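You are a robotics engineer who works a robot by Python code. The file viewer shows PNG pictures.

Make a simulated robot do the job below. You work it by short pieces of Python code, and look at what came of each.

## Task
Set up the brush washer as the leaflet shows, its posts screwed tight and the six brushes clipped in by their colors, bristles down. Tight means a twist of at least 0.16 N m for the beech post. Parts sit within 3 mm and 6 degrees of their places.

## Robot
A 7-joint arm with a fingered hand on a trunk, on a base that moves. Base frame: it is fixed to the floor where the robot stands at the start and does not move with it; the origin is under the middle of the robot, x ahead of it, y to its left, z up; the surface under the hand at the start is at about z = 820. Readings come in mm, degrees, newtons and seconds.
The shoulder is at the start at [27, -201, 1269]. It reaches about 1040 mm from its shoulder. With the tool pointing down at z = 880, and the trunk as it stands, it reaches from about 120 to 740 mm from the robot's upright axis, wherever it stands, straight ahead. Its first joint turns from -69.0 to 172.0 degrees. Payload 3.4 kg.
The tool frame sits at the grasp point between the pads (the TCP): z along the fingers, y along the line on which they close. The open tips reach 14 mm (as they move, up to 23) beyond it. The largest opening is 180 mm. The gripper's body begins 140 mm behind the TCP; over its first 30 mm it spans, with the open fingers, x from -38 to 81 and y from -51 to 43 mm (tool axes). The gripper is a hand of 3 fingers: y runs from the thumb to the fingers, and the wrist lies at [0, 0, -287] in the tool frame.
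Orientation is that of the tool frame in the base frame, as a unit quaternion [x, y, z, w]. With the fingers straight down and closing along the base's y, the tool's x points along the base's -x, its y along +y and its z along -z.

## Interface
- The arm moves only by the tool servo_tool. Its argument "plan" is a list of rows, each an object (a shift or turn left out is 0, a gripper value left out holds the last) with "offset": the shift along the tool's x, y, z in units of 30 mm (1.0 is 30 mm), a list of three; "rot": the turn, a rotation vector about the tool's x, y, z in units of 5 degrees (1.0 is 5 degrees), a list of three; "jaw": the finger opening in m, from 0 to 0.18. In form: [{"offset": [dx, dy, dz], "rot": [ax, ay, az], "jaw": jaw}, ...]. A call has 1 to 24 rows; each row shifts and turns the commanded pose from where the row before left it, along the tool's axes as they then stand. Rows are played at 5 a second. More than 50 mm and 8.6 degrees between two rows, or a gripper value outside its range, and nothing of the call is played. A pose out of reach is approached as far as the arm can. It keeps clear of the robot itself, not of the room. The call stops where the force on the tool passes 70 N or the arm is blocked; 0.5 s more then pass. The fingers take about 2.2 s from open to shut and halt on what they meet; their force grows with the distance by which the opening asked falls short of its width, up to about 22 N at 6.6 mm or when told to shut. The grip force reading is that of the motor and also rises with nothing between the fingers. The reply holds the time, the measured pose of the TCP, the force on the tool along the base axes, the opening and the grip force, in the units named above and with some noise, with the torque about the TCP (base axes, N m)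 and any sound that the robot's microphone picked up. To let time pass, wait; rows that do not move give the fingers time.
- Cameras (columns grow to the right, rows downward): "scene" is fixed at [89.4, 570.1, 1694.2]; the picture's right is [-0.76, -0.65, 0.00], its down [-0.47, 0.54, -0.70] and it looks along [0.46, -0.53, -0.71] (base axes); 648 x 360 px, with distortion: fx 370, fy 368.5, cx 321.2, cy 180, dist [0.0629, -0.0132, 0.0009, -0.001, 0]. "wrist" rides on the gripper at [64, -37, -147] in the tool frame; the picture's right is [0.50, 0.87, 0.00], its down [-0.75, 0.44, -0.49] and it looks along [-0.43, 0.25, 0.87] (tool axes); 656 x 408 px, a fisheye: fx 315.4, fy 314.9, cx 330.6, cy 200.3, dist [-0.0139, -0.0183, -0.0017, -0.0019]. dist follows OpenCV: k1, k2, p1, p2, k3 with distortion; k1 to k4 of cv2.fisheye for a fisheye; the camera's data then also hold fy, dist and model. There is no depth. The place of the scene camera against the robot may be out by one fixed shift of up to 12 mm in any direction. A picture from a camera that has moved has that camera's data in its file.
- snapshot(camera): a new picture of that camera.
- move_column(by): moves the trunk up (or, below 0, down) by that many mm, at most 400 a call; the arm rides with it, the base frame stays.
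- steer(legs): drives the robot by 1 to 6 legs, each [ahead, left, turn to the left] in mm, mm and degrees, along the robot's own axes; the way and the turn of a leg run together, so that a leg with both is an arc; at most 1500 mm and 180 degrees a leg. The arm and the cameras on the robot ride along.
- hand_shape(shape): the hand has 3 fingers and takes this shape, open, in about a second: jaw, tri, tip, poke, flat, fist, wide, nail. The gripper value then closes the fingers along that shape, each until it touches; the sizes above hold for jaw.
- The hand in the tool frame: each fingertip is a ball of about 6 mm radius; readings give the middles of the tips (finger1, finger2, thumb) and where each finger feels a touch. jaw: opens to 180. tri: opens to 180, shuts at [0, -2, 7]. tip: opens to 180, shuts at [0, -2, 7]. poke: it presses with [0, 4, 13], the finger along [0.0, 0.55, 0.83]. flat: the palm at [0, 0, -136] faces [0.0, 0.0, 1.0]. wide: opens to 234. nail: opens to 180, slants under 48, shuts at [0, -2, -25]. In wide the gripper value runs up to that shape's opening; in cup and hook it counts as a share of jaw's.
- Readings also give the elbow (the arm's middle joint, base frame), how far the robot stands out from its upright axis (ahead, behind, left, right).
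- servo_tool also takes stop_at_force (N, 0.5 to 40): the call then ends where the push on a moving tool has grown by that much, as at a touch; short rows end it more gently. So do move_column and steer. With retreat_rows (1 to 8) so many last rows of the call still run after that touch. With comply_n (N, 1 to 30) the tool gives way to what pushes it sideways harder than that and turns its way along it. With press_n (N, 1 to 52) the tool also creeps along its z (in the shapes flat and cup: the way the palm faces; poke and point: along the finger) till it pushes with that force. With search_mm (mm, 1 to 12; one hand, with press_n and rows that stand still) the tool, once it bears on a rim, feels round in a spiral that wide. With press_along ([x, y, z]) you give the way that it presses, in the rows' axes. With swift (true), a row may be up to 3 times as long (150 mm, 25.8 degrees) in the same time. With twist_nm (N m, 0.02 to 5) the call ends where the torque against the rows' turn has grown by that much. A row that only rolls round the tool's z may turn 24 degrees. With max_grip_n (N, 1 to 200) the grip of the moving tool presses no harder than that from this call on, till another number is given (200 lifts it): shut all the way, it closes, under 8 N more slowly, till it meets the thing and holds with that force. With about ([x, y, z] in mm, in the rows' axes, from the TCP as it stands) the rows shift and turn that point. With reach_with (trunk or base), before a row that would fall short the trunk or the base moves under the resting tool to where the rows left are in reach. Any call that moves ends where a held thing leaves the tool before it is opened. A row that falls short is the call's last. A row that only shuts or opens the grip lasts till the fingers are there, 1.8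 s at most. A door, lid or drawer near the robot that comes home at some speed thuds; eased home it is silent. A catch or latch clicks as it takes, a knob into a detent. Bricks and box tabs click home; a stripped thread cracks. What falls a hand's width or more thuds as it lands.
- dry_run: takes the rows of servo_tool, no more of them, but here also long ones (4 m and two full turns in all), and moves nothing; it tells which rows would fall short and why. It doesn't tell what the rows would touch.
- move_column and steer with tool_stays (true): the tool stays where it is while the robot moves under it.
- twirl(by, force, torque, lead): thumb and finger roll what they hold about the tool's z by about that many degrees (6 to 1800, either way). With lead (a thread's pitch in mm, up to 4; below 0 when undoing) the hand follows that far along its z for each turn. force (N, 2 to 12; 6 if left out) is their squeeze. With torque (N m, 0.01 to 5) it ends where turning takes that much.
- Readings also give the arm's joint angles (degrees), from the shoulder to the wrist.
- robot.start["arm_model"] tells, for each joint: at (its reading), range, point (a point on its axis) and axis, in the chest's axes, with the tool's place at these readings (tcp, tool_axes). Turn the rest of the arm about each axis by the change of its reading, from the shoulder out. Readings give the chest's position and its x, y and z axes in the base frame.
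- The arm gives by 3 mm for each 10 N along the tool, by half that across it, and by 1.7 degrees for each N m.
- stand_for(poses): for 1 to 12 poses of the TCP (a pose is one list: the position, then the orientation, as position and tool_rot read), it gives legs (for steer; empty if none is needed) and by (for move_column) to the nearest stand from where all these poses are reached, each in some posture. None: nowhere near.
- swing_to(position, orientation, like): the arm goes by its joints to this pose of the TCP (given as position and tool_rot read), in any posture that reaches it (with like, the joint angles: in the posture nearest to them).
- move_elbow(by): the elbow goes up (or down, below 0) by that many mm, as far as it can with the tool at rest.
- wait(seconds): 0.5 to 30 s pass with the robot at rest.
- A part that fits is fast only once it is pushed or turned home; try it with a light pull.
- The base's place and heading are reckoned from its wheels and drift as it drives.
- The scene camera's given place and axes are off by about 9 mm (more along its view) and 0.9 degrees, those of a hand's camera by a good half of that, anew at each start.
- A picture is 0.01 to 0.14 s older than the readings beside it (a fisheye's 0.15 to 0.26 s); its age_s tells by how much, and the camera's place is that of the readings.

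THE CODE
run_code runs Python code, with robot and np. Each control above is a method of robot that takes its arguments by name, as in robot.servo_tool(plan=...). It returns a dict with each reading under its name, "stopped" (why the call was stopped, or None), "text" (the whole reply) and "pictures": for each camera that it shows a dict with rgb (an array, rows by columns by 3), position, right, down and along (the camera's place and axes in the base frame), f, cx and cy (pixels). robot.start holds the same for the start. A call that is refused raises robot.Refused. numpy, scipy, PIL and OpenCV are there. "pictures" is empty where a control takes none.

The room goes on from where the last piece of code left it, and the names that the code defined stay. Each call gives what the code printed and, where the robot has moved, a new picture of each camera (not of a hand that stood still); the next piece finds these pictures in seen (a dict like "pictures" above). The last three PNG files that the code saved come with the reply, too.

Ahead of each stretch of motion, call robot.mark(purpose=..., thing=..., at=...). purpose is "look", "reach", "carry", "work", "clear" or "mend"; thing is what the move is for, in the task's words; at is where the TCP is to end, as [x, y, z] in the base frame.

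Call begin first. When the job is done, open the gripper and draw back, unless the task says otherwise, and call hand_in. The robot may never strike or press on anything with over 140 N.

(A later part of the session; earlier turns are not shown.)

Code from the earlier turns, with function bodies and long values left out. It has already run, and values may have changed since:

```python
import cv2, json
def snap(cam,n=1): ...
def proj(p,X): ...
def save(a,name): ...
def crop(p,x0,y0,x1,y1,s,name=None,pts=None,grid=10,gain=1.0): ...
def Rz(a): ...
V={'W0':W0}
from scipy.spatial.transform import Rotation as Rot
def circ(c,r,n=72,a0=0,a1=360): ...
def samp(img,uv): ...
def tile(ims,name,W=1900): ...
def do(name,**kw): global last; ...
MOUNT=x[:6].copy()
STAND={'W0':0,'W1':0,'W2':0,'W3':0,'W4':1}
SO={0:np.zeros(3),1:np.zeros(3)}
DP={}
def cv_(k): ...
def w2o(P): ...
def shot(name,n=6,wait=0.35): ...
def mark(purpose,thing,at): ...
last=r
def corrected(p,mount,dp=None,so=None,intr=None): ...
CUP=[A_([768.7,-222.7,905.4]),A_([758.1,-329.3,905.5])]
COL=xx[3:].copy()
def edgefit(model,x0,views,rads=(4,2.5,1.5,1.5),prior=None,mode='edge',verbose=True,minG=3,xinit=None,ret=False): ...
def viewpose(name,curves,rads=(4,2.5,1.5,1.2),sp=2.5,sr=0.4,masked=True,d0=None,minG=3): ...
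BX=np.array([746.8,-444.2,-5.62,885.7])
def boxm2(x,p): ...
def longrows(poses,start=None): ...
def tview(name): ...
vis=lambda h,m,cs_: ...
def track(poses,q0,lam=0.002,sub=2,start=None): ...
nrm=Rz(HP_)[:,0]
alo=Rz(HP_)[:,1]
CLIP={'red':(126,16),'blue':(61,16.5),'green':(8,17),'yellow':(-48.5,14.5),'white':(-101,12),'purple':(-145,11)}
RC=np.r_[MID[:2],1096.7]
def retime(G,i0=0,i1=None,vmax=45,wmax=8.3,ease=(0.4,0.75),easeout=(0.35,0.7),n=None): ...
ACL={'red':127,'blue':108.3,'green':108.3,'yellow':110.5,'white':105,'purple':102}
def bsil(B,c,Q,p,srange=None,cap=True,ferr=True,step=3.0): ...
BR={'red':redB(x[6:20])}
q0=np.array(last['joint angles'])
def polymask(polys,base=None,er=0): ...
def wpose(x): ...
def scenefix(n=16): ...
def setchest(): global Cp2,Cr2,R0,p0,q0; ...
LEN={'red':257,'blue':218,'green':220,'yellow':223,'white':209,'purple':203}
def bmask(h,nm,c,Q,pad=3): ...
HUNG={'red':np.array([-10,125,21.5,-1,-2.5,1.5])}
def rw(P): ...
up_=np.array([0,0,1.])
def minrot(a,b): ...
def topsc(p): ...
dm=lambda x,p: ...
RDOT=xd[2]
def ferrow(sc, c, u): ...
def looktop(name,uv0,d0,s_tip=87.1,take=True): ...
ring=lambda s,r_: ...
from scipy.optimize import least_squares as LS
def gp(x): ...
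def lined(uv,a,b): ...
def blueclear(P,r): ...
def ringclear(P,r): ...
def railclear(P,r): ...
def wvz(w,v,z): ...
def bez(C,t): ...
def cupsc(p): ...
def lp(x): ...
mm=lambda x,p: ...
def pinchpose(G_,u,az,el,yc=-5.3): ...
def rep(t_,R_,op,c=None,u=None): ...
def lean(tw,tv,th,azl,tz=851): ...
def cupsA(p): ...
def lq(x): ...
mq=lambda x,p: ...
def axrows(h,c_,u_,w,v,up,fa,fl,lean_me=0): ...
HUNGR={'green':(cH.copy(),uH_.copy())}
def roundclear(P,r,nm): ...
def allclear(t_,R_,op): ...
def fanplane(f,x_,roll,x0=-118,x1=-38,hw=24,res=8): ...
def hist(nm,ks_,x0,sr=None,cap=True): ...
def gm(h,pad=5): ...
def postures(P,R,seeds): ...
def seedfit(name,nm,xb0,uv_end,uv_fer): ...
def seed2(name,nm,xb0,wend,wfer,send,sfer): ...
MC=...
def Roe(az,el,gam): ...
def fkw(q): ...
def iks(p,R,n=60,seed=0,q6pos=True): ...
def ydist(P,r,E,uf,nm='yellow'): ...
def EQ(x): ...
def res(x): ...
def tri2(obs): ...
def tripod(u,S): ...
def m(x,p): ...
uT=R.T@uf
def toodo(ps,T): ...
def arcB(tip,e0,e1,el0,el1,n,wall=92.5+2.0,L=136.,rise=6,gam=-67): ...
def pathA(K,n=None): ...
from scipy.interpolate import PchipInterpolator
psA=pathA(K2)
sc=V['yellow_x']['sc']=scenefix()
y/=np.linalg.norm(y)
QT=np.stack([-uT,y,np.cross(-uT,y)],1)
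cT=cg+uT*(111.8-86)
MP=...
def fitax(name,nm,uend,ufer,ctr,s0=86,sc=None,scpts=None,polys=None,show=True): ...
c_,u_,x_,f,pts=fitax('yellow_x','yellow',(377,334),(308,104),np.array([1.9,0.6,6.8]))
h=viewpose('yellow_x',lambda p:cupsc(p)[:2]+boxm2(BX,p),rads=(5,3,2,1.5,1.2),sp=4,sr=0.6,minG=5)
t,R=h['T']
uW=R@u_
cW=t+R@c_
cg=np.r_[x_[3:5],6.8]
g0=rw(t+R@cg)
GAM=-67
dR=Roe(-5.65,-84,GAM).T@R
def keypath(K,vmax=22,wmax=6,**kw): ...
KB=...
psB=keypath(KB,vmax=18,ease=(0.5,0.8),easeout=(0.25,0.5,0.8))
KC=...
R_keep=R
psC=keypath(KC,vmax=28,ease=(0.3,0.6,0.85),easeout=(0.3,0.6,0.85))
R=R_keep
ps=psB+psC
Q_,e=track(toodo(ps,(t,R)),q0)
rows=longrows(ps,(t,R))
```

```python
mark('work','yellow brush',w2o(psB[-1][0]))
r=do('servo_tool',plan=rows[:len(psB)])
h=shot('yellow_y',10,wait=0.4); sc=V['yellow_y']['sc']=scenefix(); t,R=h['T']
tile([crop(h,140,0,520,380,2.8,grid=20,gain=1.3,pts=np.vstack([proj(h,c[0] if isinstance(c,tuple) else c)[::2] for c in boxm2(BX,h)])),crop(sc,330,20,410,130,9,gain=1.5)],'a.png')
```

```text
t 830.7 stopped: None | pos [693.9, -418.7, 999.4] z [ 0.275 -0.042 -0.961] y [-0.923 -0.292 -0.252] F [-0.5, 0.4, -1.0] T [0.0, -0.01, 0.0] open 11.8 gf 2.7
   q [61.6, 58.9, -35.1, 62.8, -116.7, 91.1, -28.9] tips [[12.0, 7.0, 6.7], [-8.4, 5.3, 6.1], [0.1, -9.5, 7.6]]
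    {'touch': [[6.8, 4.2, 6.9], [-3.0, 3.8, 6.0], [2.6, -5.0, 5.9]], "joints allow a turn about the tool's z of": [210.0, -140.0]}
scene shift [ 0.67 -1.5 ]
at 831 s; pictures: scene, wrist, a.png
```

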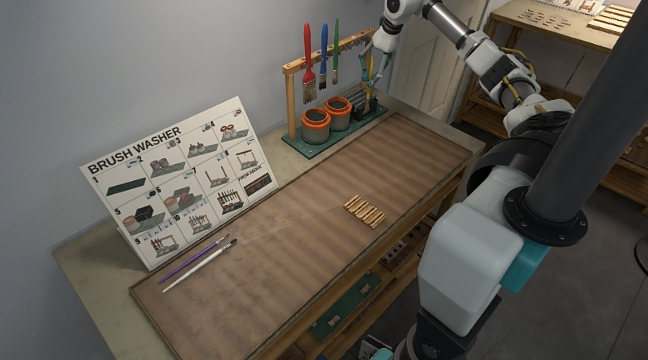

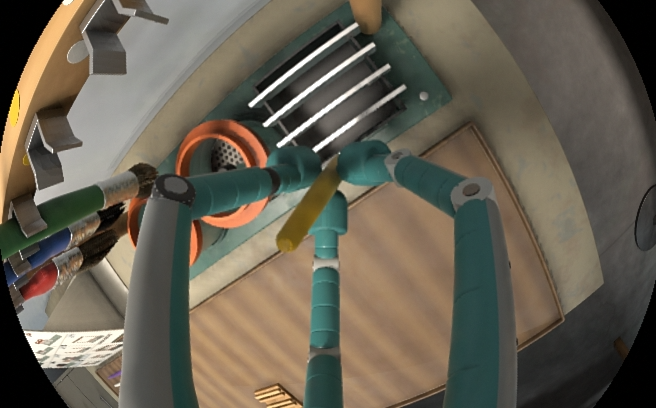

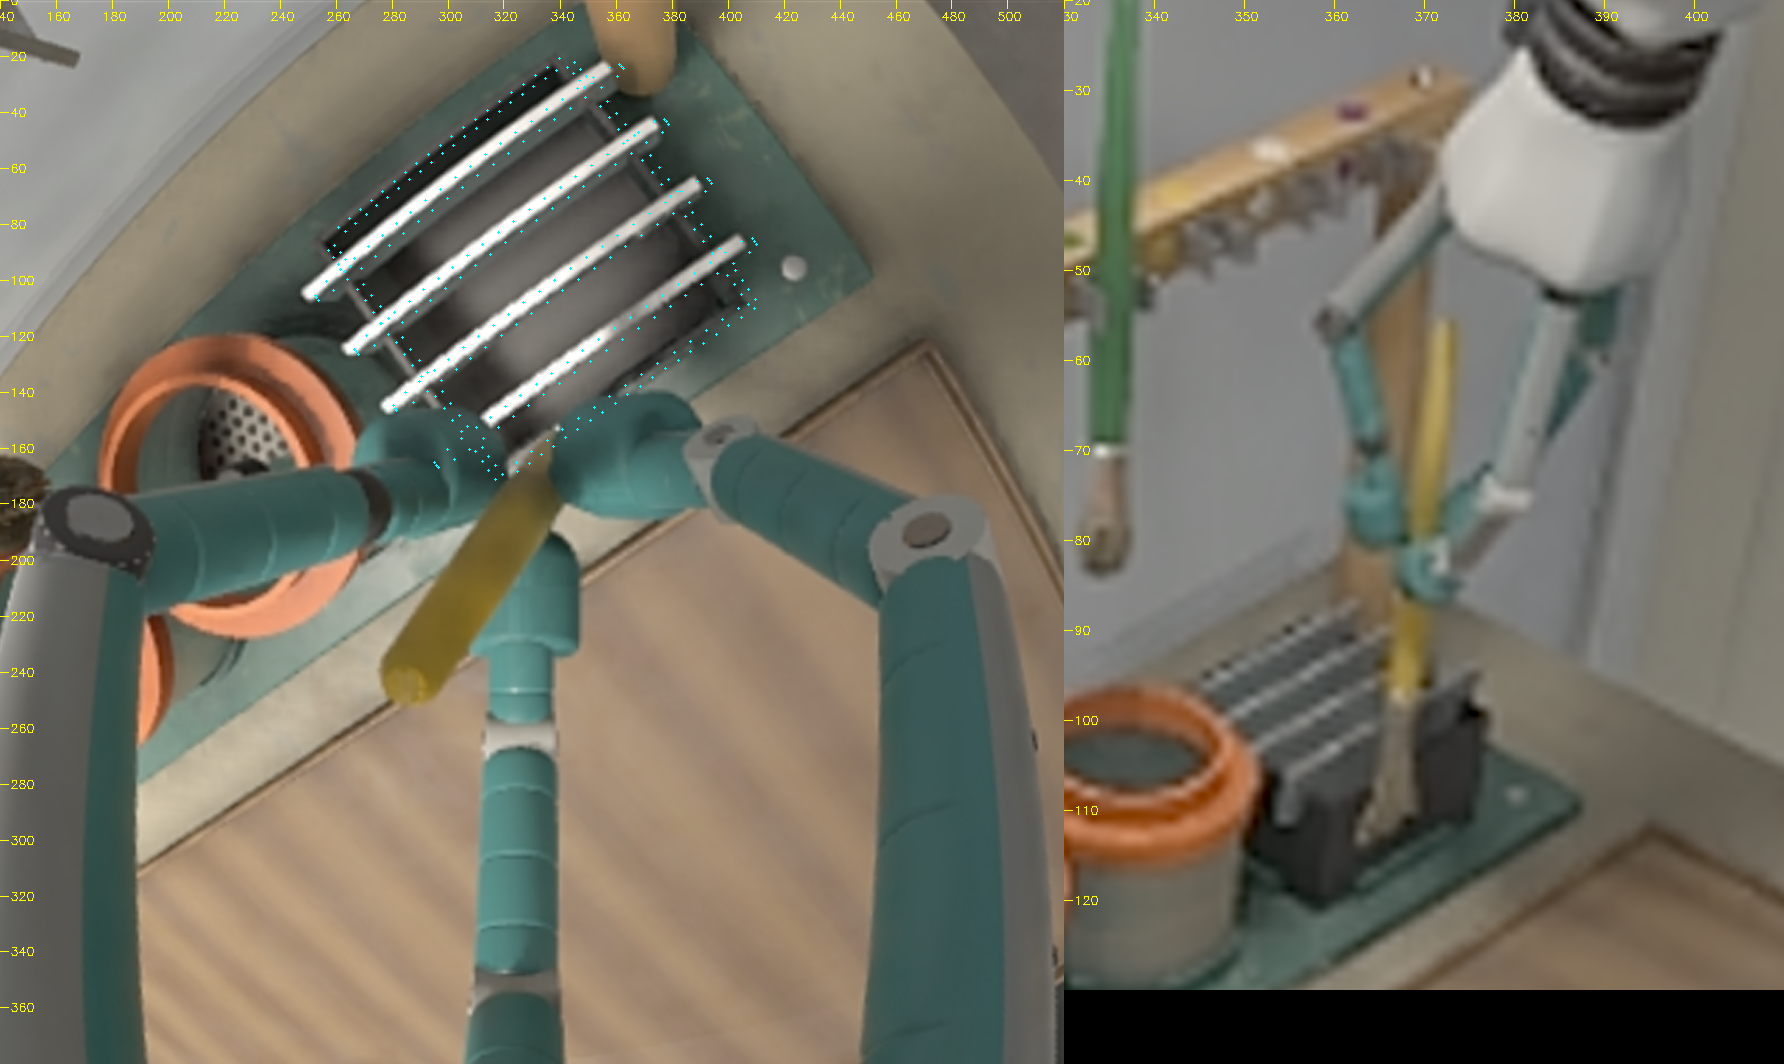

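```python
def fitop(name,nm,uend,ctr,s0,polys=None,sw=4,u0=None):
    f=tview(name); f['mask']=polymask(polys or MP); a=BR[nm]['a']
    def cQ(x):
        u=np.array([x[0],x[1],1.]); u/=np.linalg.norm(u); y=np.cross(u,[0.3,1,0]); y/=np.linalg.norm(y); return np.r_[x[3:5],ctr[2]]+u*(a-x[2]),np.stack([-u,y,np.cross(-u,y)],1),u
    x=np.r_[LS(lambda z:proj(f,np.array([cQ(np.r_[z,s0,ctr[:2]])[0]+cQ(np.r_[z,s0,ctr[:2]])[2]*(1.5-a)]))[0]-uend,[0,0]).x,s0,ctr[:2]]
    m=lambda x,p:bsil(BR[nm],*cQ(x)[:2],p,srange=(4,80),step=2,ferr=False)
    x=edgefit(m,x,[f],rads=(3,2,1.5,1.2),prior=[.1,.1,sw,0.4,0.4],minG=5); c,Q,u=cQ(x)
    print('pinch s %.1f lever %.1f'%(x[2],a-x[2]),'fan dir in tool',u.round(3),'off axis %.1f'%np.degrees(np.arccos(u[2])),'clip point',c.round(1))
    return c,u,x,f,vis(f,f['mask'],m(x,f))
def tctr():
    T3=np.array(last['touch']); s=LS(lambda x:np.linalg.norm(T3[:,:2]-x[:2],axis=1)-x[2],[0,0,5]); print('touch circle',s.x.round(1)); return np.r_[s.x[:2],T3[:,2].mean()]
def scs(sc,cW,uW,nm,col):
    # along-axis offsets (mm, + toward the bristles) of the handle's top and of the handle/ferrule border in the scene picture
    a=BR[nm]['a']; sf=BR[nm]['f'][0][0]; s=np.arange(-12,sf+20,0.25); uv=proj(sc,cW+np.outer(s-a,uW)); img=np.asarray(sc['rgb'],np.float32); A=np.mean([samp(img,(uv+[dx,0])[None])[0] for dx in (-0.5,0,0.5)],0); g=A@np.array(col,float); out=[]
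    for c0,sg in ((0,1),(sf,-1)):
        m_=np.abs(s-c0)<11; d=sg*np.gradient(g)[m_]; w_=np.where(np.abs(s[m_]-s[m_][d.argmax()])<4,np.maximum(d,0),0)**2; out.append((w_*s[m_]).sum()/w_.sum()-c0)
    return np.round(out,1)
c_,u_,x_,f,pts=fitop('yellow_y','yellow',(285,243.5),tctr(),89)
V['yellow_y']['mask']=polymask(MC+[[(270,240),(320,150),(345,160),(295,260)]])
h=viewpose('yellow_y',lambda p:cupsc(p)[:2]+boxm2(BX,p),rads=(5,3,2,1.5,1.2),sp=4,sr=0.6,minG=5); t,R=h['T']
uW=R@u_; cW=t+R@c_; print('tip',rw(cW+uW*110.2),'pinch',rw(cW-uW*(111.8-x_[2])),'top toward me/left',np.degrees([uW@nrm,-uW@alo]).round(1),'scene',scs(sc,cW,uW,'yellow',(.5,.5,-1)))
tile([crop(f,260,130,380,270,7,grid=20,gain=1.3,pts=np.vstack([pts,proj(f,np.array([c_+u_*110.2,c_+u_*42,c_+u_*73]))])),crop(sc,350,50,390,120,14,gain=1.5,pts=proj(sc,cW+np.outer(np.r_[np.arange(-111.8,111,15),42.1],uW)))],'a.png')
```

```text
touch circle [2.  0.8 5.8]
[-0.12  0.25 88.17  2.02  0.94] n 72 med 0.22
pinch s 88.2 lever 23.6 fan dir in tool [-0.119  0.237  0.964] off axis 15.4 clip point [-0.8  6.5 29. ]
yellow_y pose corr [-1.48 -1.35 -0.07 -0.62  0.43 -0.08]
tip [ 97.7 -93.5 860. ] pinch [ 98.6 -93.  993.8] top toward me/left [0.4 0.2] scene [1.  5.2]
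at 831 s; pictures: a.png
```

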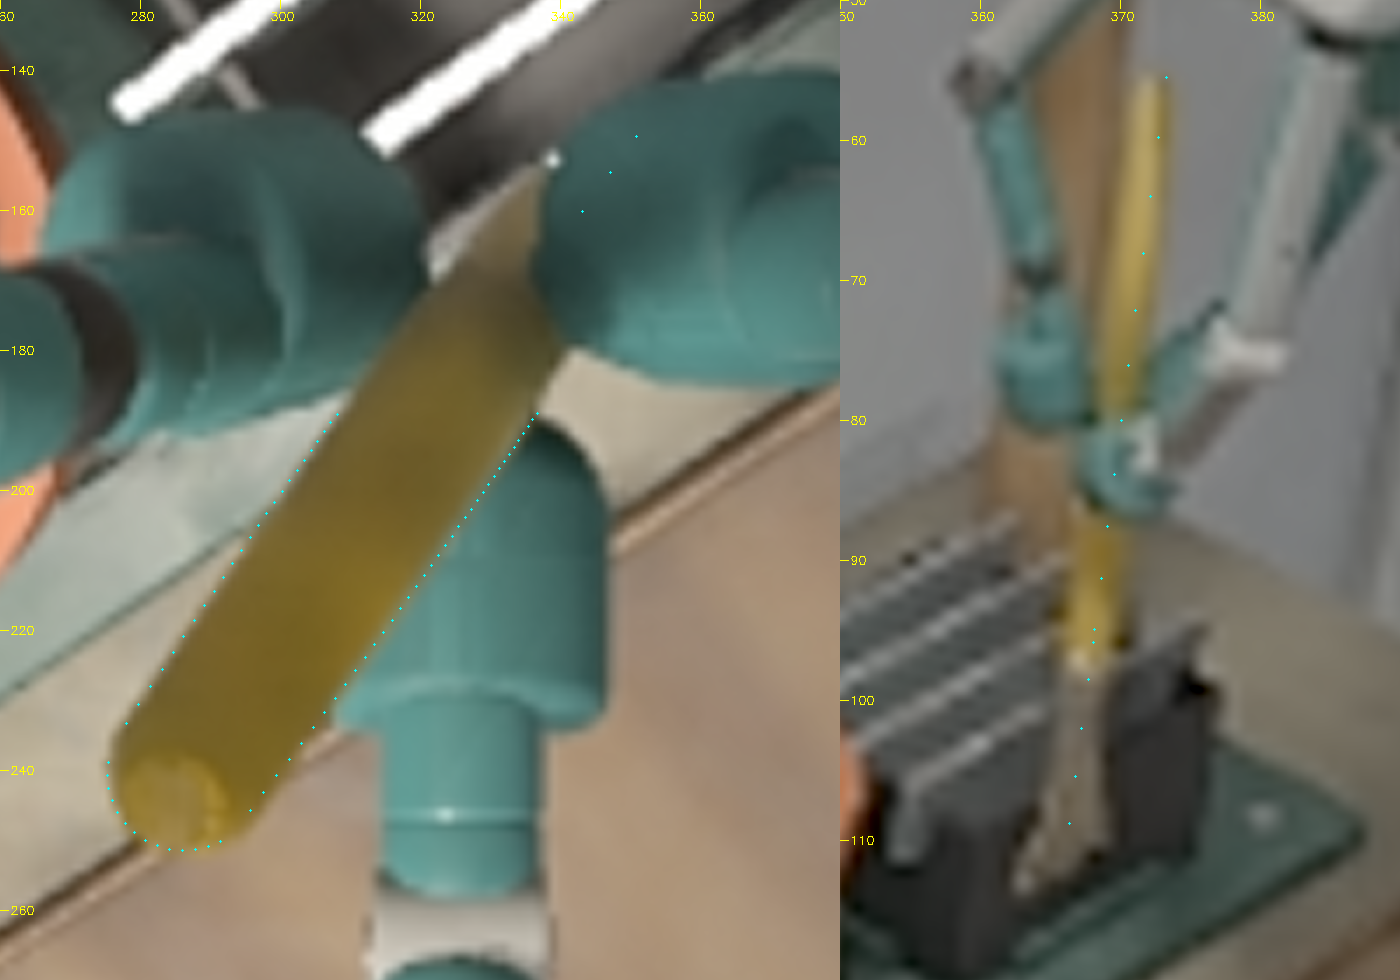

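```python
setchest()
def uprows(h,c_,u_,keys,yaw=0,vmax=28,op=11):
    t,R=h['T']; K=np.array([rw(t+R@c_)]+keys,float); sK=np.r_[0,np.cumsum(np.linalg.norm(np.diff(K,axis=0),axis=1))]; KS=PchipInterpolator(sK,K)(np.linspace(0,sK[-1],200))
    rv=Rot.from_matrix(Rz(yaw)@minrot(R@u_,-up_)).as_rotvec(); f=np.clip(np.linspace(-0.2,1.4,200),0,1); RR=np.array([Rot.from_rotvec(rv*a).as_matrix()@R for a in f]); PP=np.array([wvz(*k)-R_@c_ for k,R_ in zip(KS,RR)])
    ps=retime((PP,RR),vmax=vmax,wmax=6,ease=(0.3,0.6,0.85),easeout=(0.3,0.6,0.85)); Q_,e=track(toodo(ps,(t,R)),q0); print(len(ps),e,Q_[-1].round(0))
    for p,R_ in ps: print(rw(p+R_@c_),{k:float(v) for k,v in allclear(p,R_,op).items()})
    return longrows(ps,(t,R)),ps
rows,ps=uprows(h,c_,u_,[(104,-91,990),(104,-80,1038),(92,-62,1080),(72,-51,1095),(50,-48,1097.5)])
mark('carry','yellow brush',w2o(ps[-1][0]))
r=do('servo_tool',plan=rows,max_grip_n=6.5)
h=shot('yellow_z',10,wait=0.4); sc=V['yellow_z']['sc']=scenefix(); t,R=h['T']
tile([crop(h,100,0,520,330,2.8,grid=20,gain=1.3,pts=np.vstack([proj(h,c) for c in topsc(h)])),crop(sc,320,0,390,100,9,gain=1.5)],'a.png')
```

```text
9 0.001153131147129919 [  82.   48.  -38.   50. -125.  102.  -31.]
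[101.2 -92.5 977.4] {'blue': 112.8, 'rail': 23.9, 'green': 68.2}
[104.  -90.6 992.5] {'blue': 113.3, 'rail': 24.8, 'green': 68.0}
[ 104.   -86.5 1014. ] {'blue': 108.0, 'rail': 26.6, 'green': 64.4}
[ 104.   -79.7 1039. ] {'blue': 100.8, 'rail': 34.5, 'green': 59.6}
[  99.6  -70.7 1062.8] {'blue': 90.1, 'rail': 33.2, 'green': 50.7}
[  89.4  -59.7 1083.6] {'blue': 76.9, 'rail': 27.2, 'green': 36.5}
[  72.8  -51.2 1094.8] {'blue': 66.5, 'rail': 16.9, 'green': 21.7}
[  57.7  -48.5 1097.2] {'blue': 63.3, 'rail': 10.4, 'green': 17.0}
[  50.   -48.  1097.5] {'blue': 63.1, 'rail': 9.6, 'green': 18.2}
t 833.0 stopped: None | pos [746.6, -381.1, 1128.9] z [ 0.266 -0.035 -0.963] y [-0.924 -0.292 -0.245] F [-0.3, 0.6, -0.4] T [0.01, 0.01, 0.01] open 10.0 gf 4.7
   q [83.2, 48.1, -39.5, 50.2, -124.6, 102.7, -30.6] tips [[11.2, 6.7, 7.3], [-8.3, 4.3, 6.8], [0.1, -9.5, 7.6]]
    {'touch': [[6.9, 3.5, 7.0], [-1.8, 2.2, 7.7], [0.9, -5.7, 6.4]], "joints allow a turn about the tool's z of": [210.0, -140.0]}
scene shift [ 0.43 -1.53]
at 833 s; pictures: scene, wrist, a.png
```

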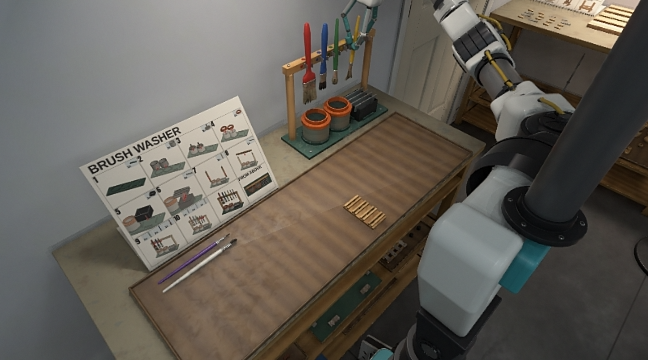

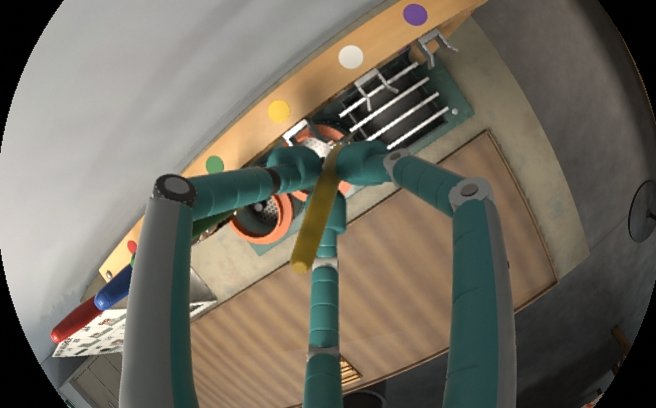

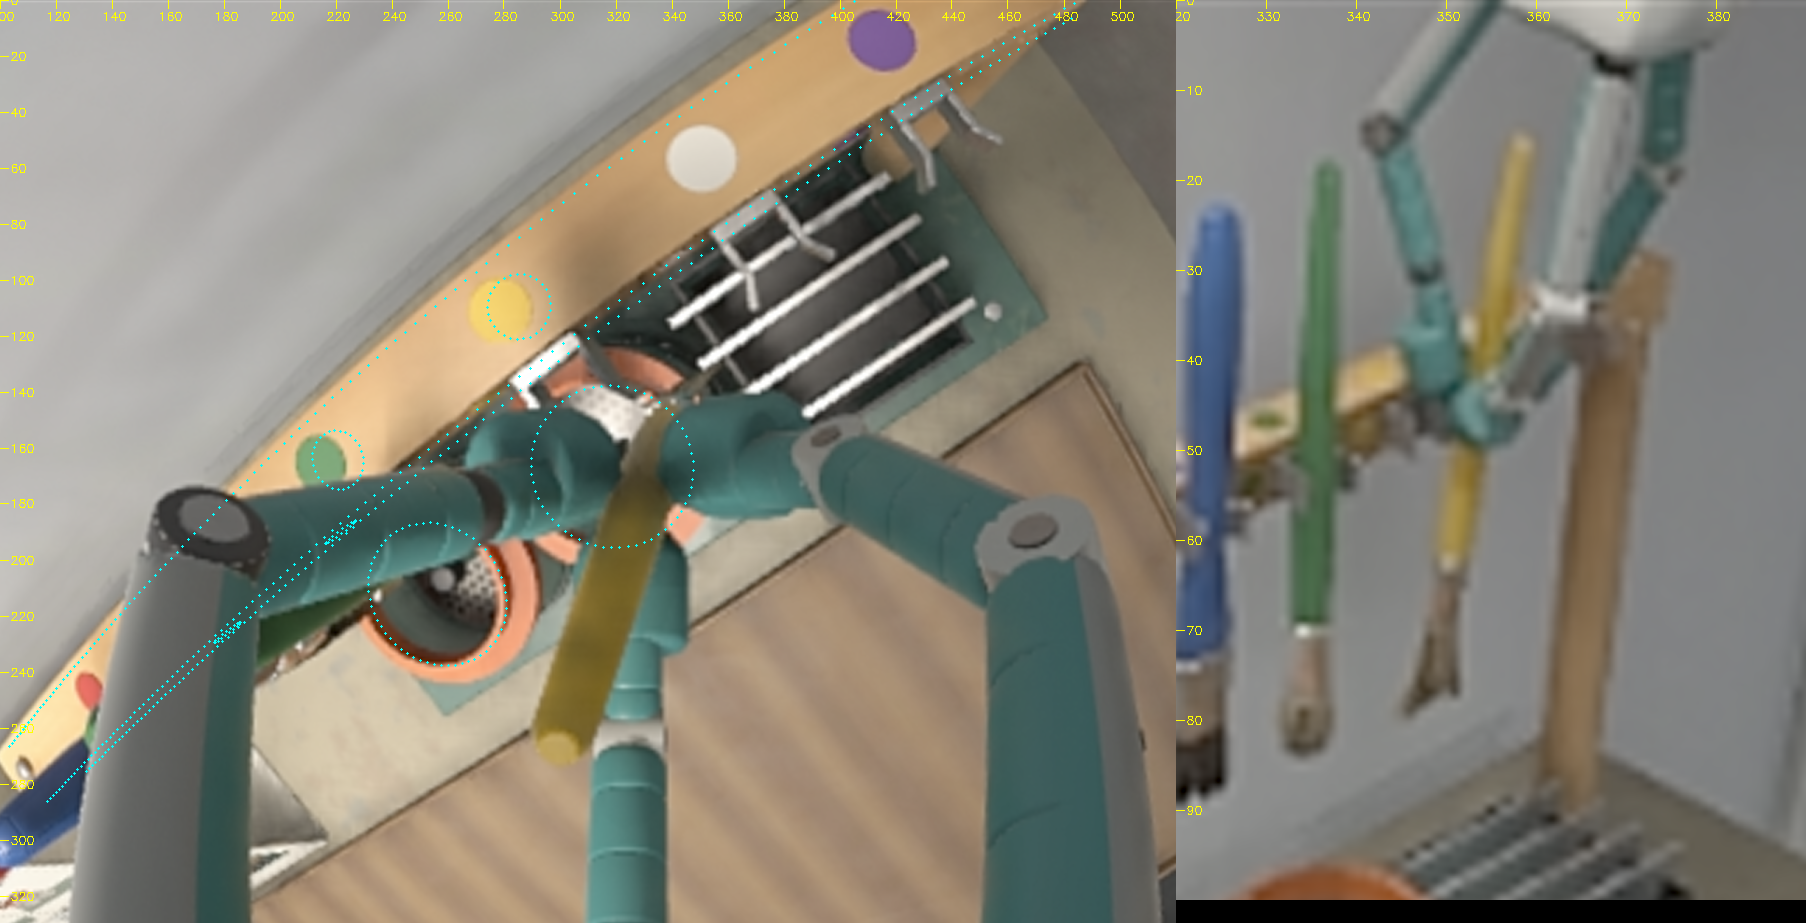

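```python
print(CLIP,RDOT)
def dotc(v): return np.array([RC+[0,0,12.1]+(v+RDOT*np.cos(a))*alo+RDOT*np.sin(a)*nrm for a in np.linspace(0,2*np.pi,40)])
def top2(p,names=('green','yellow')):
    L=lambda w_,z_:np.array([RC-w_*nrm+v*alo+[0,0,z_] for v in np.arange(-195,196,3.)])
    return [L(12,12),L(-12,12)]+[dotc(CLIP[n][0]) for n in names]+[circ((*CUP[0][:2],921.5),COL[1],60)]+[q[0] if isinstance(q,tuple) else q for q in boxm2(BX,p)[-8:]]
V['yellow_z']['mask']=polymask(MC+[[(285,265),(320,150),(350,150),(320,278)],[(0,280),(130,240),(130,310),(0,360)]])
def dot0(name,obs):
    p0=cv_(name) if name not in DP else corrected(V[name],MOUNT,None,SO[STAND[name]]); t0=p0['T'][0]
    def res(d):
        Rd=Rot.from_rotvec(np.radians(d[3:])).as_matrix(); return np.r_[np.concatenate([proj(p0,((RC+[0,0,12.1]+CLIP[n][0]*alo-t0-d[:3])@Rd+t0)[None])[0]-uv for n,uv in obs.items()]),d[:3]/5,d[3:]/0.3]
    s=LS(res,np.zeros(6)); return s.x
d0=dot0('yellow_z',{'green':(214.5,164),'yellow':(278.5,110.5)}); print(d0.round(1))
h=viewpose('yellow_z',top2,rads=(3,2,1.5,1.2),sp=4,sr=0.6,minG=5,d0=d0); h['mask']=V['yellow_z']['mask']
for n in ('white','purple'):
    x=edgefit(lambda x,p:[dotc(x[0])-nrm*x[1]],[CLIP[n][0],0],[h],rads=(7,4,2,1.2),prior=[9,3])
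c_,u_,x_,f,pts=fitop('yellow_z','yellow',(300,266),tctr(),88); t,R=h['T']
uW=R@u_; cW=t+R@c_; print('clip pt',(rw(cW)-[0,-48,RC[2]]).round(1),'top toward me/left',np.degrees([uW@nrm,-uW@alo]).round(1),'scene',scs(sc,cW,uW,'yellow',(.5,.5,-1)))
tile([crop(h,190,0,480,290,4,grid=20,gain=1.3,pts=np.vstack([pts,vis(h,h['mask'],top2(h,('green','yellow','white','purple'))),proj(f,np.array([c_+u_*110.2,c_+u_*42,c_+u_*73]))])),crop(sc,330,5,370,90,13,gain=1.5,pts=proj(sc,cW+np.outer(np.r_[np.arange(-111.8,111,15),42.1,110.2],uW)))],'a.png')
```

```text
{'red': (125.0, 16), 'blue': (60.5, 16), 'green': (8.4, 17.5), 'yellow': (-48.0, 14.6), 'white': (-101, 12), 'purple': (-145, 11)} 6.946855314181197
[-2.6 -3.3 -0.2 -0.   0.   0.1]
yellow_z pose corr [-1.69 -3.57 -1.57  0.38  0.27  0.12]
[-100.51   -0.12] n 40 med 0.09
[-145.86   -0.13] n 40 med 0.09
touch circle [ 3.1 -0.6  5.6]
[-0.07  0.15 89.31  3.21  0.08] n 77 med 0.3
pinch s 89.3 lever 22.5 fan dir in tool [-0.065  0.146  0.987] off axis 9.2 clip point [ 1.8  3.4 29.2]
clip pt [45.4 -5.6  3. ] top toward me/left [ 6.  -0.1] scene [2.8 7.9]
at 833 s; pictures: a.png
```

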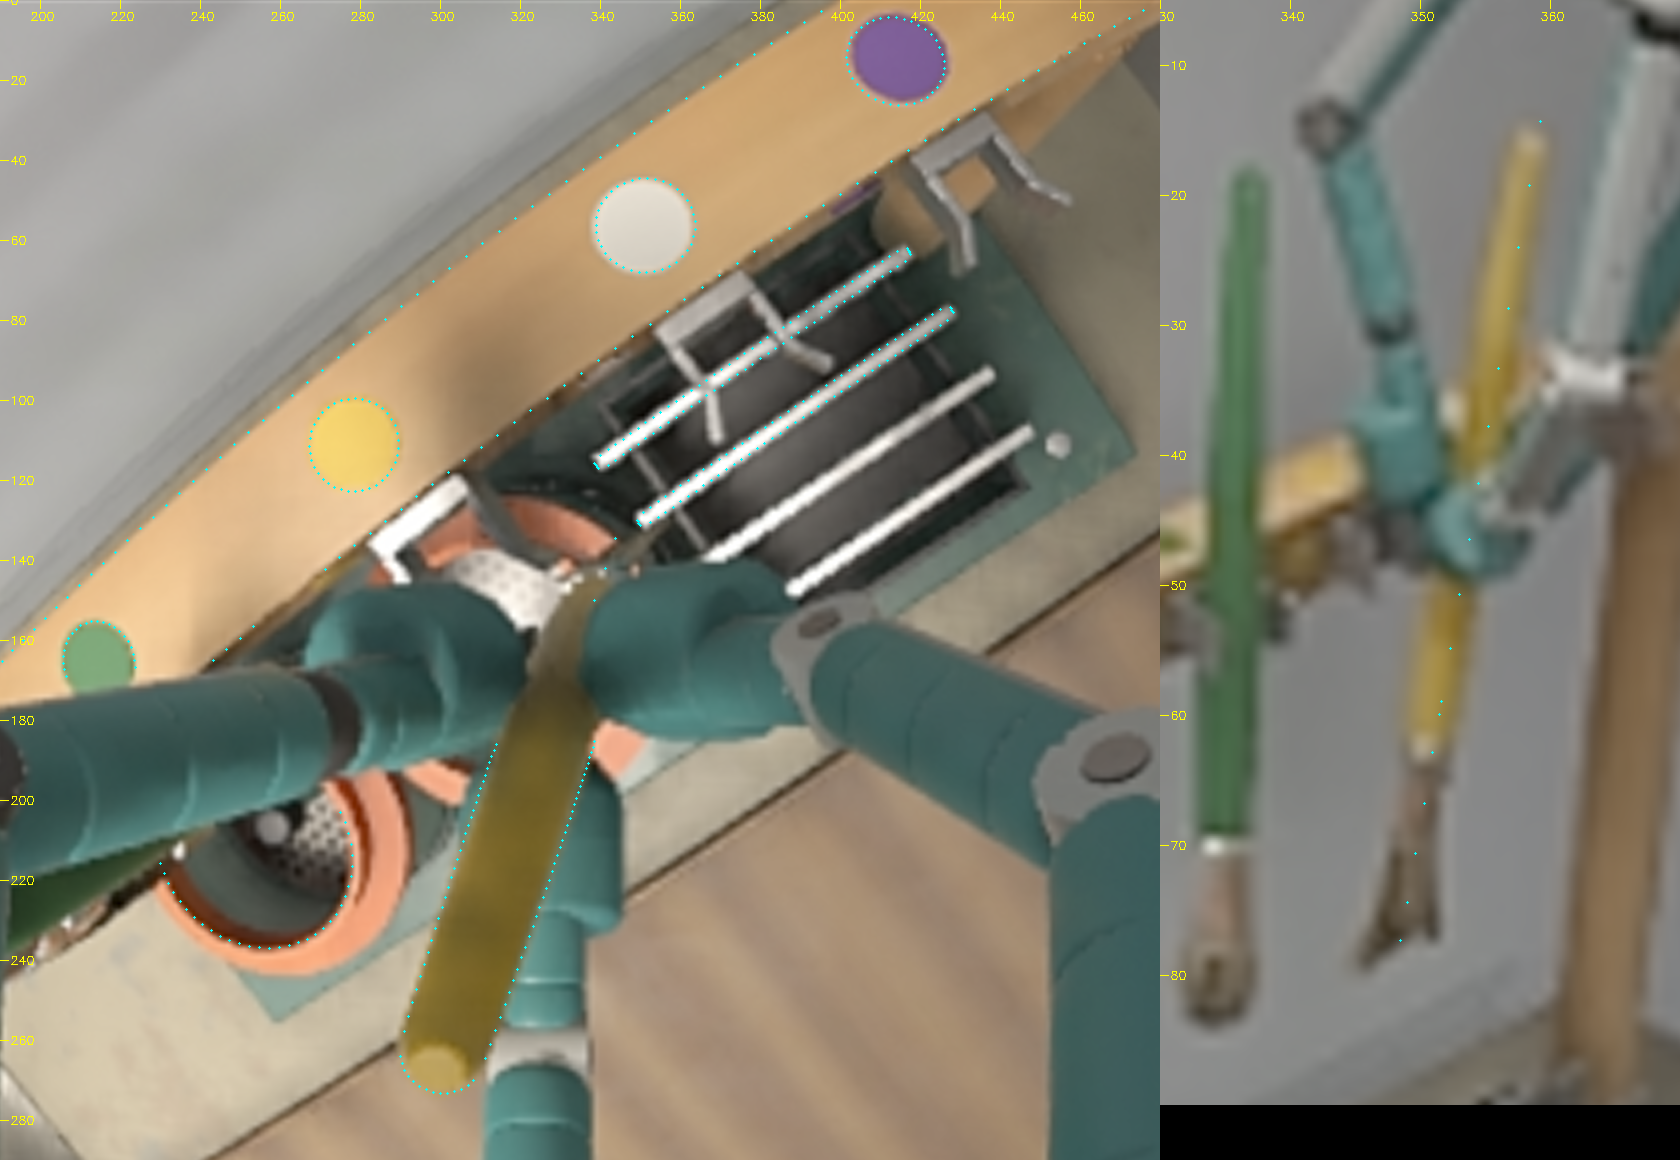

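```python
CLIP['white']=(-100.5,12); CLIP['purple']=(-145.9,11)
def fctr():
    T3=np.array(last['fingertips']); s=LS(lambda x:np.linalg.norm(T3[:,:2]-x[:2],axis=1)-x[2],[0,0,10]); print('tip circle',s.x.round(1)); return np.r_[s.x[:2],T3[:,2].mean()-0.7]
c_,u_,x_,f,pts=fitop('yellow_z','yellow',(300,266),fctr(),88); t,R=h['T']; uW=R@u_; cW=t+R@c_
sc=V['yellow_z']['sc']; print(sc['position'],V['green_a']['sc']['position']); sc['position']=np.array(V['green_a']['sc']['position'])
cgr,ugr=HUNGR['green']; print('green',rw(cgr),ugr.round(3),BR['green']['f'][0][0],LEN['green'],ACL['green'],'scene',scs(sc,cgr,-ugr,'green',(-.5,1,-.5)))
print('clip pt',(rw(cW)-[0,-48,RC[2]]).round(1),'top toward me/left',np.degrees([uW@nrm,-uW@alo]).round(1),'scene',scs(sc,cW,uW,'yellow',(.5,.5,-1)))
def axstrip(sc,c,u,a,s0=-15,s1=240,hw=26,res=5):
    side=np.cross(u,c-sc['position']); side/=np.linalg.norm(side); S,Y=np.meshgrid(np.arange(s0,s1,1/res),np.arange(-hw,hw,1/res)); uv=proj(sc,c+(S.reshape(-1,1)-a)*u+Y.reshape(-1,1)*side).reshape(*S.shape,2).astype(np.float32)
    o=np.clip(255*(np.clip(cv2.remap(np.asarray(sc['rgb'],np.float32),uv[...,0],uv[...,1],cv2.INTER_CUBIC),0,255)/255)**(1/1.4),0,255).astype(np.uint8).copy()
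    for s in range(0,int(s1),10): x=int((s-s0)*res); cv2.line(o,(x,0),(x,14),(255,255,0),1); cv2.putText(o,str(s),(x-10,28),0,0.4,(255,255,0),1)
    for s in range(s0,int(s1),5): cv2.circle(o,(int((s-s0)*res),hw*res),1,(0,255,255),-1)
    return o
save(np.vstack([axstrip(sc,cgr,-ugr,110.2),axstrip(sc,cW,uW,111.8)]),'a.png')
```

```text
tip circle [ 2.   1.1 10.8]
[-0.07  0.16 88.15  1.87  0.64] n 77 med 0.27
pinch s 88.2 lever 23.6 fan dir in tool [-0.073  0.154  0.985] off axis 9.8 clip point [ 0.1  4.3 29.8]
[  84.3410786   560.10259268 1670.67468392] [  84.43635324  560.10399314 1670.73283157]
green [  24.1    9.3 1096.9] [-0.004  0.002  1.   ] 163.80808387569357 220 110.2 scene [-0.7  4.6]
clip pt [46.6 -4.5  2. ] top toward me/left [ 5.4 -0.4] scene [1.6 5.3]
at 833 s; pictures: a.png
```

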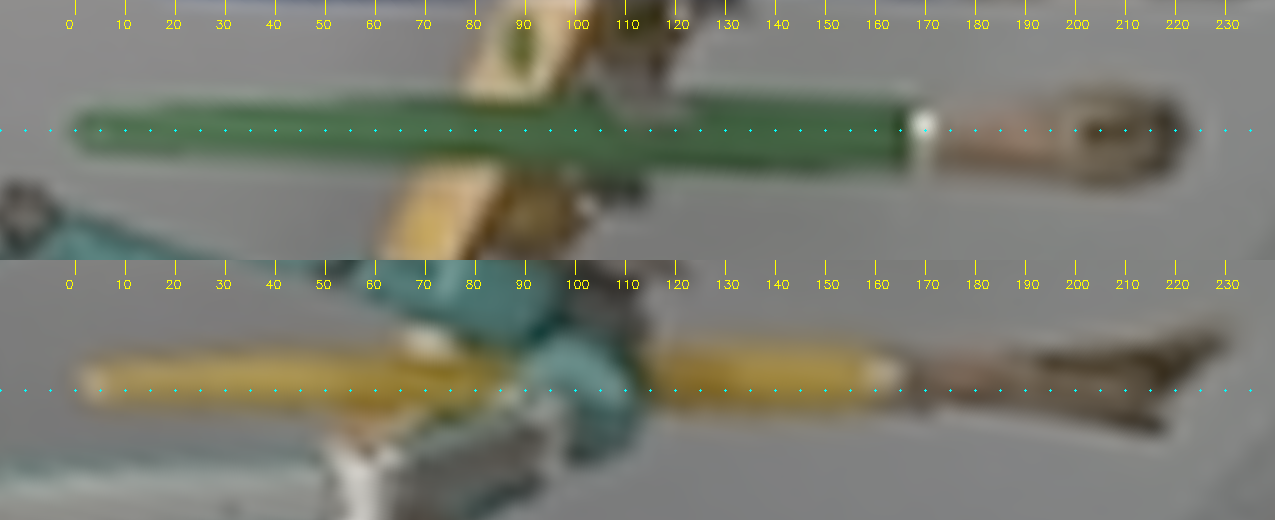

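```python
def planview(p,z,w0,w1,v0,v1,res=12,gain=1.5,marks=()):
    W,Vv=np.meshgrid(np.arange(w0,w1,1/res),np.arange(v1,v0,-1/res),indexing='ij'); P=np.r_[RC[:2],z]-W.reshape(-1,1)*nrm+Vv.reshape(-1,1)*alo; uv=proj(p,P).reshape(*W.shape,2).astype(np.float32)
    o=np.clip(255*(np.clip(cv2.remap(np.asarray(p['rgb'],np.float32),uv[...,0],uv[...,1],cv2.INTER_CUBIC),0,255)/255)**(1/gain),0,255).astype(np.uint8).copy()
    for w in range(int(np.ceil(w0/5))*5,int(w1),5): y=int((w-w0)*res); cv2.line(o,(0,y),(10,y),(255,255,0),1); cv2.putText(o,str(w),(12,y+4),0,0.4,(255,255,0),1)
    for v in range(int(np.ceil(v0/5))*5,int(v1),5): x=int((v1-v)*res); cv2.line(o,(x,0),(x,10),(255,255,0),1); cv2.putText(o,str(v),(x-12,24),0,0.4,(255,255,0),1)
    for w,v in marks: cv2.circle(o,(int((v1-v)*res),int((w-w0)*res)),2,(0,255,255),-1)
    return o
V['yellow_z2']=V['yellow_z']; hh=dict(h); hh['rgb']=snap('wrist',24)['rgb']
c_=c_+1.4*u_; cW=t+R@c_; tipW=rw(cW+uW*110.2); fw=rw(cW+uW*73); print(tipW,fw)
tile([planview(hh,tipW[2],tipW[0]-25,tipW[0]+25,tipW[1]-30,tipW[1]+30,marks=[(tipW[0],tipW[1]+d) for d in (-17,0,17)]),planview(hh,fw[2],fw[0]-25,fw[0]+25,fw[1]-30,fw[1]+30,marks=[(fw[0],fw[1]+d) for d in (-8,0,8)]),planview(hh,RC[2]+10,0,50,-125,-25,res=12,marks=[(w,v) for w in (12,23.8) for v in (-48,-100.5)])],'a.png')
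```

```text
[ 36.1 -51.7 987.6] [  39.6  -51.9 1024.7]
at 833 s; pictures: a.png
```

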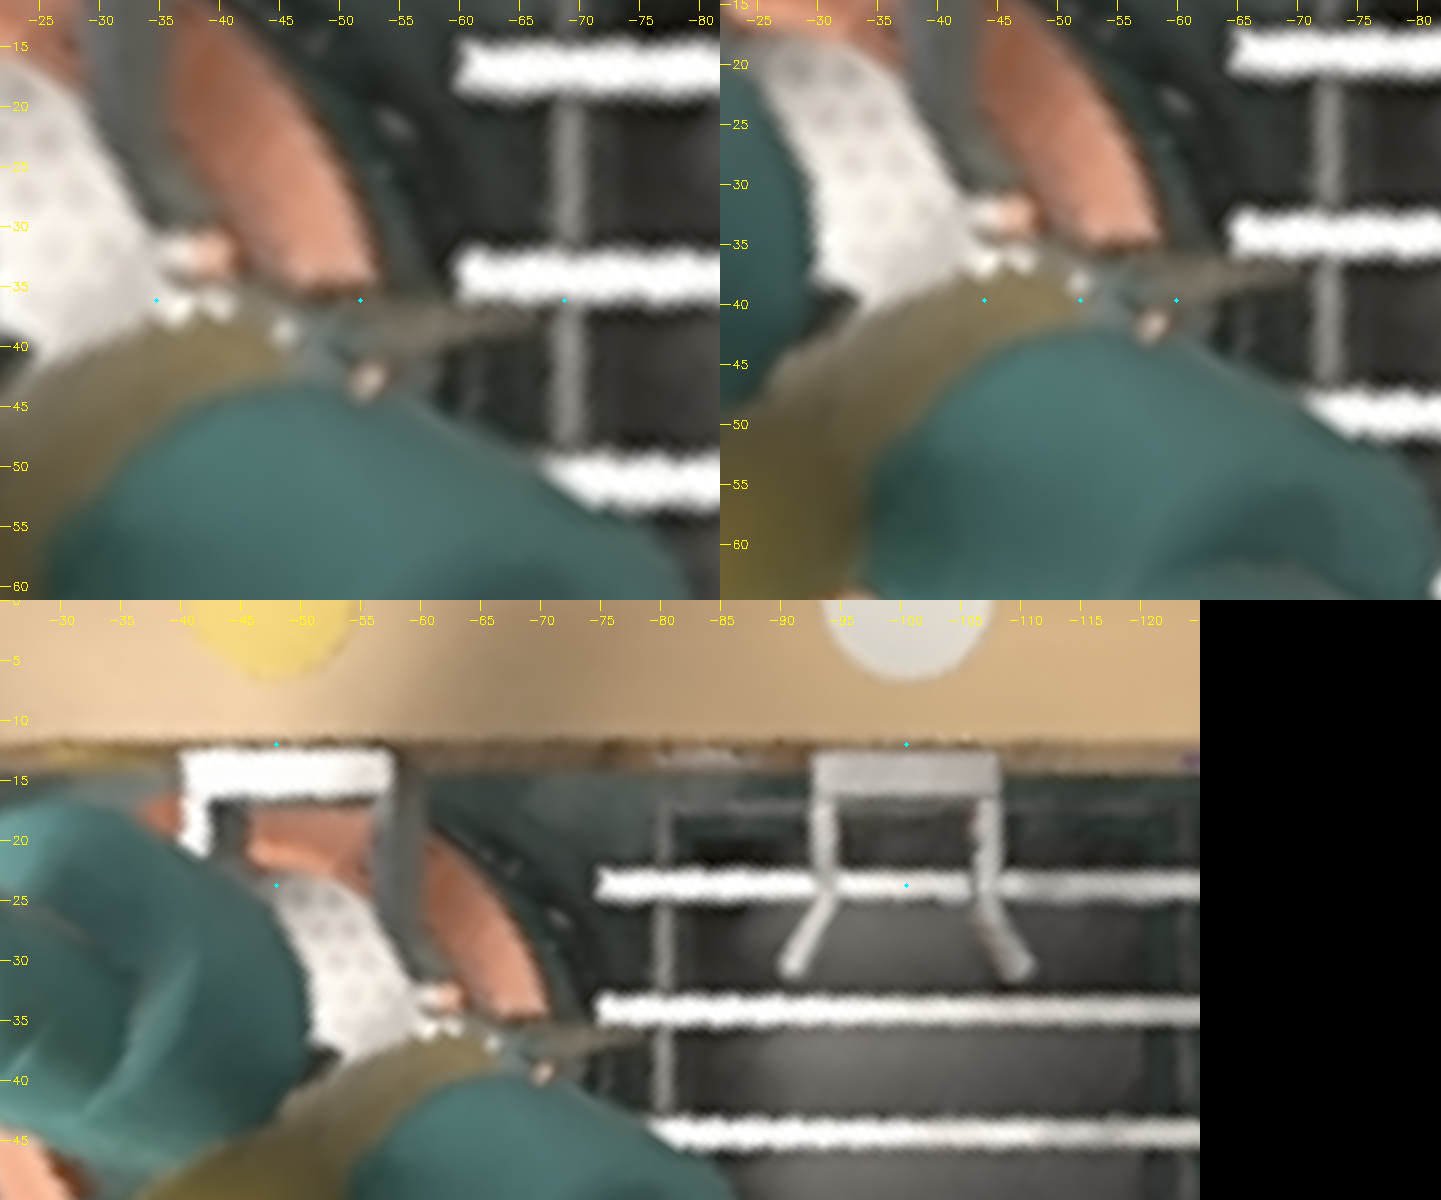

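```python
def ax2(h,c_,u_,w,v,up,fa,fl,yaw=0,op=10):
    t,R=h['T']; c0=t+R@c_; rv=Rot.from_matrix(Rz(yaw)@minrot(R@u_,-up_)).as_rotvec(); c1=wvz(w,v,RC[2]+up); d=c1-c0; da=nrm*(d@nrm); ps=[]
    for a,b in zip(np.cumsum(fa),np.cumsum(fl)):
        Rk=Rot.from_rotvec(rv*b).as_matrix()@R; ps.append((c0+da*a+(d-da)*b-Rk@c_,Rk))
    print('advance %.1f left %.1f up %.1f turn %.1f'%(d@nrm,d@alo,d[2],np.degrees(np.linalg.norm(rv))),[{k:float(v) for k,v in allclear(t_,R_,op).items()} for t_,R_ in ps[-2:]])
    return longrows(ps,(t,R)),ps
setchest()
rows,ps=ax2(h,c_,u_,33,-48,0.5,(.15,.25,.3,.2,.1),(.25,.35,.25,.15,0),yaw=4.5); print(track(toodo(ps,h['T']),q0)[0][-1].round(0))
mark('carry','yellow brush',w2o(ps[-1][0]))
r=do('servo_tool',plan=rows,stop_at_force=2.0)
def looktop2(name,nm,uend,d0,s0,names=('green','yellow','white','purple'),take=True,col=(.5,.5,-1),ds=0,extra=[]):
    if take: shot(name,14,wait=0.4); V[name]['sc']=scenefix()
    sc=V[name]['sc']; sc['position']=np.array(V['green_a']['sc']['position']); DP[name]=np.array(d0); h=cv_(name)
    c_,u_,x_,f,pts=fitop(name,nm,uend,fctr(),s0,sw=1.0); c_=c_+ds*u_; t,R=h['T']; y=np.cross(u_,[1,0,0]); y/=np.linalg.norm(y); QT=np.stack([-u_,y,np.cross(-u_,y)],1)
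    V[name]['mask']=polymask(MC+bmask(h,nm,t+R@c_,R@QT,pad=4)+bmask(h,'blue',*wpose(HUNG['blue']),pad=8)+bmask(h,'red',*wpose(HUNG['red']),pad=6)+extra)
    h=viewpose(name,lambda p:top2(p,names),rads=(5,4,3,2,1.5,1.2),sp=4,sr=0.6,minG=5,d0=d0); t,R=h['T']; uW=R@u_; cW=t+R@c_
    print('clip pt w,v,up',(rw(cW)-[0,CLIP[nm][0],RC[2]]).round(1),'top toward me/left',np.degrees([uW@nrm,-uW@alo]).round(1),'scene',scs(sc,cW,uW,nm,col))
    tipW=rw(cW+uW*(LEN[nm]-ACL[nm]))
    tile([crop(h,190,0,480,300,3.4,grid=20,gain=1.3,pts=np.vstack([pts,vis(h,V[name]['mask'],top2(h,names))])),planview(h,tipW[2],tipW[0]-25,tipW[0]+25,tipW[1]-30,tipW[1]+30,marks=[(tipW[0],tipW[1]+d) for d in (-17,0,17)]),axstrip(sc,cW,uW,ACL[nm])],'a.png')
    return h,c_,u_
h,c_,u_=looktop2('yellow_A','yellow',(303,270),DP['yellow_z'],87.5)
```

```text
advance 13.5 left 4.4 up -0.1 turn 7.0 [{'blue': 65.3, 'rail': 5.6, 'green': 25.0}, {'blue': 65.8, 'rail': 5.2, 'green': 25.8}]
[  91.   40.  -43.   32. -130.  103.  -42.]
t 834.6 stopped: None | pos [762.8, -378.5, 1128.8] z [ 0.174 -0.02  -0.984] y [-0.918 -0.365 -0.155] F [0.4, -1.2, -0.1] T [0.02, 0.01, 0.02] open 10.0 gf 4.2
   q [90.8, 40.8, -42.9, 34.0, -129.3, 103.5, -41.1] tips [[11.2, 6.7, 7.3], [-8.3, 4.3, 6.8], [0.1, -9.5, 7.6]]
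    {'touch': [[7.1, 4.9, 7.3], [-2.6, 3.2, 7.1], [0.2, -4.8, 5.4]], "joints allow a turn about the tool's z of": [220.0, -130.0]}
scene shift [ 0.44 -1.76]
tip circle [ 2.   1.1 10.8]
[-0.07  0.15 87.7   1.89  0.76] n 76 med 0.3
pinch s 87.7 lever 24.1 fan dir in tool [-0.069  0.151  0.986] off axis 9.6 clip point [ 0.2  4.4 30.3]
yellow_A pose corr [ 0.39 -2.52 -1.25  0.41  0.11  0.1 ]
clip pt w,v,up [32.1 -0.2  2. ] top toward me/left [0.4 0.2] scene [1.1 6.7]
at 835 s; pictures: scene, wrist, a.png
```

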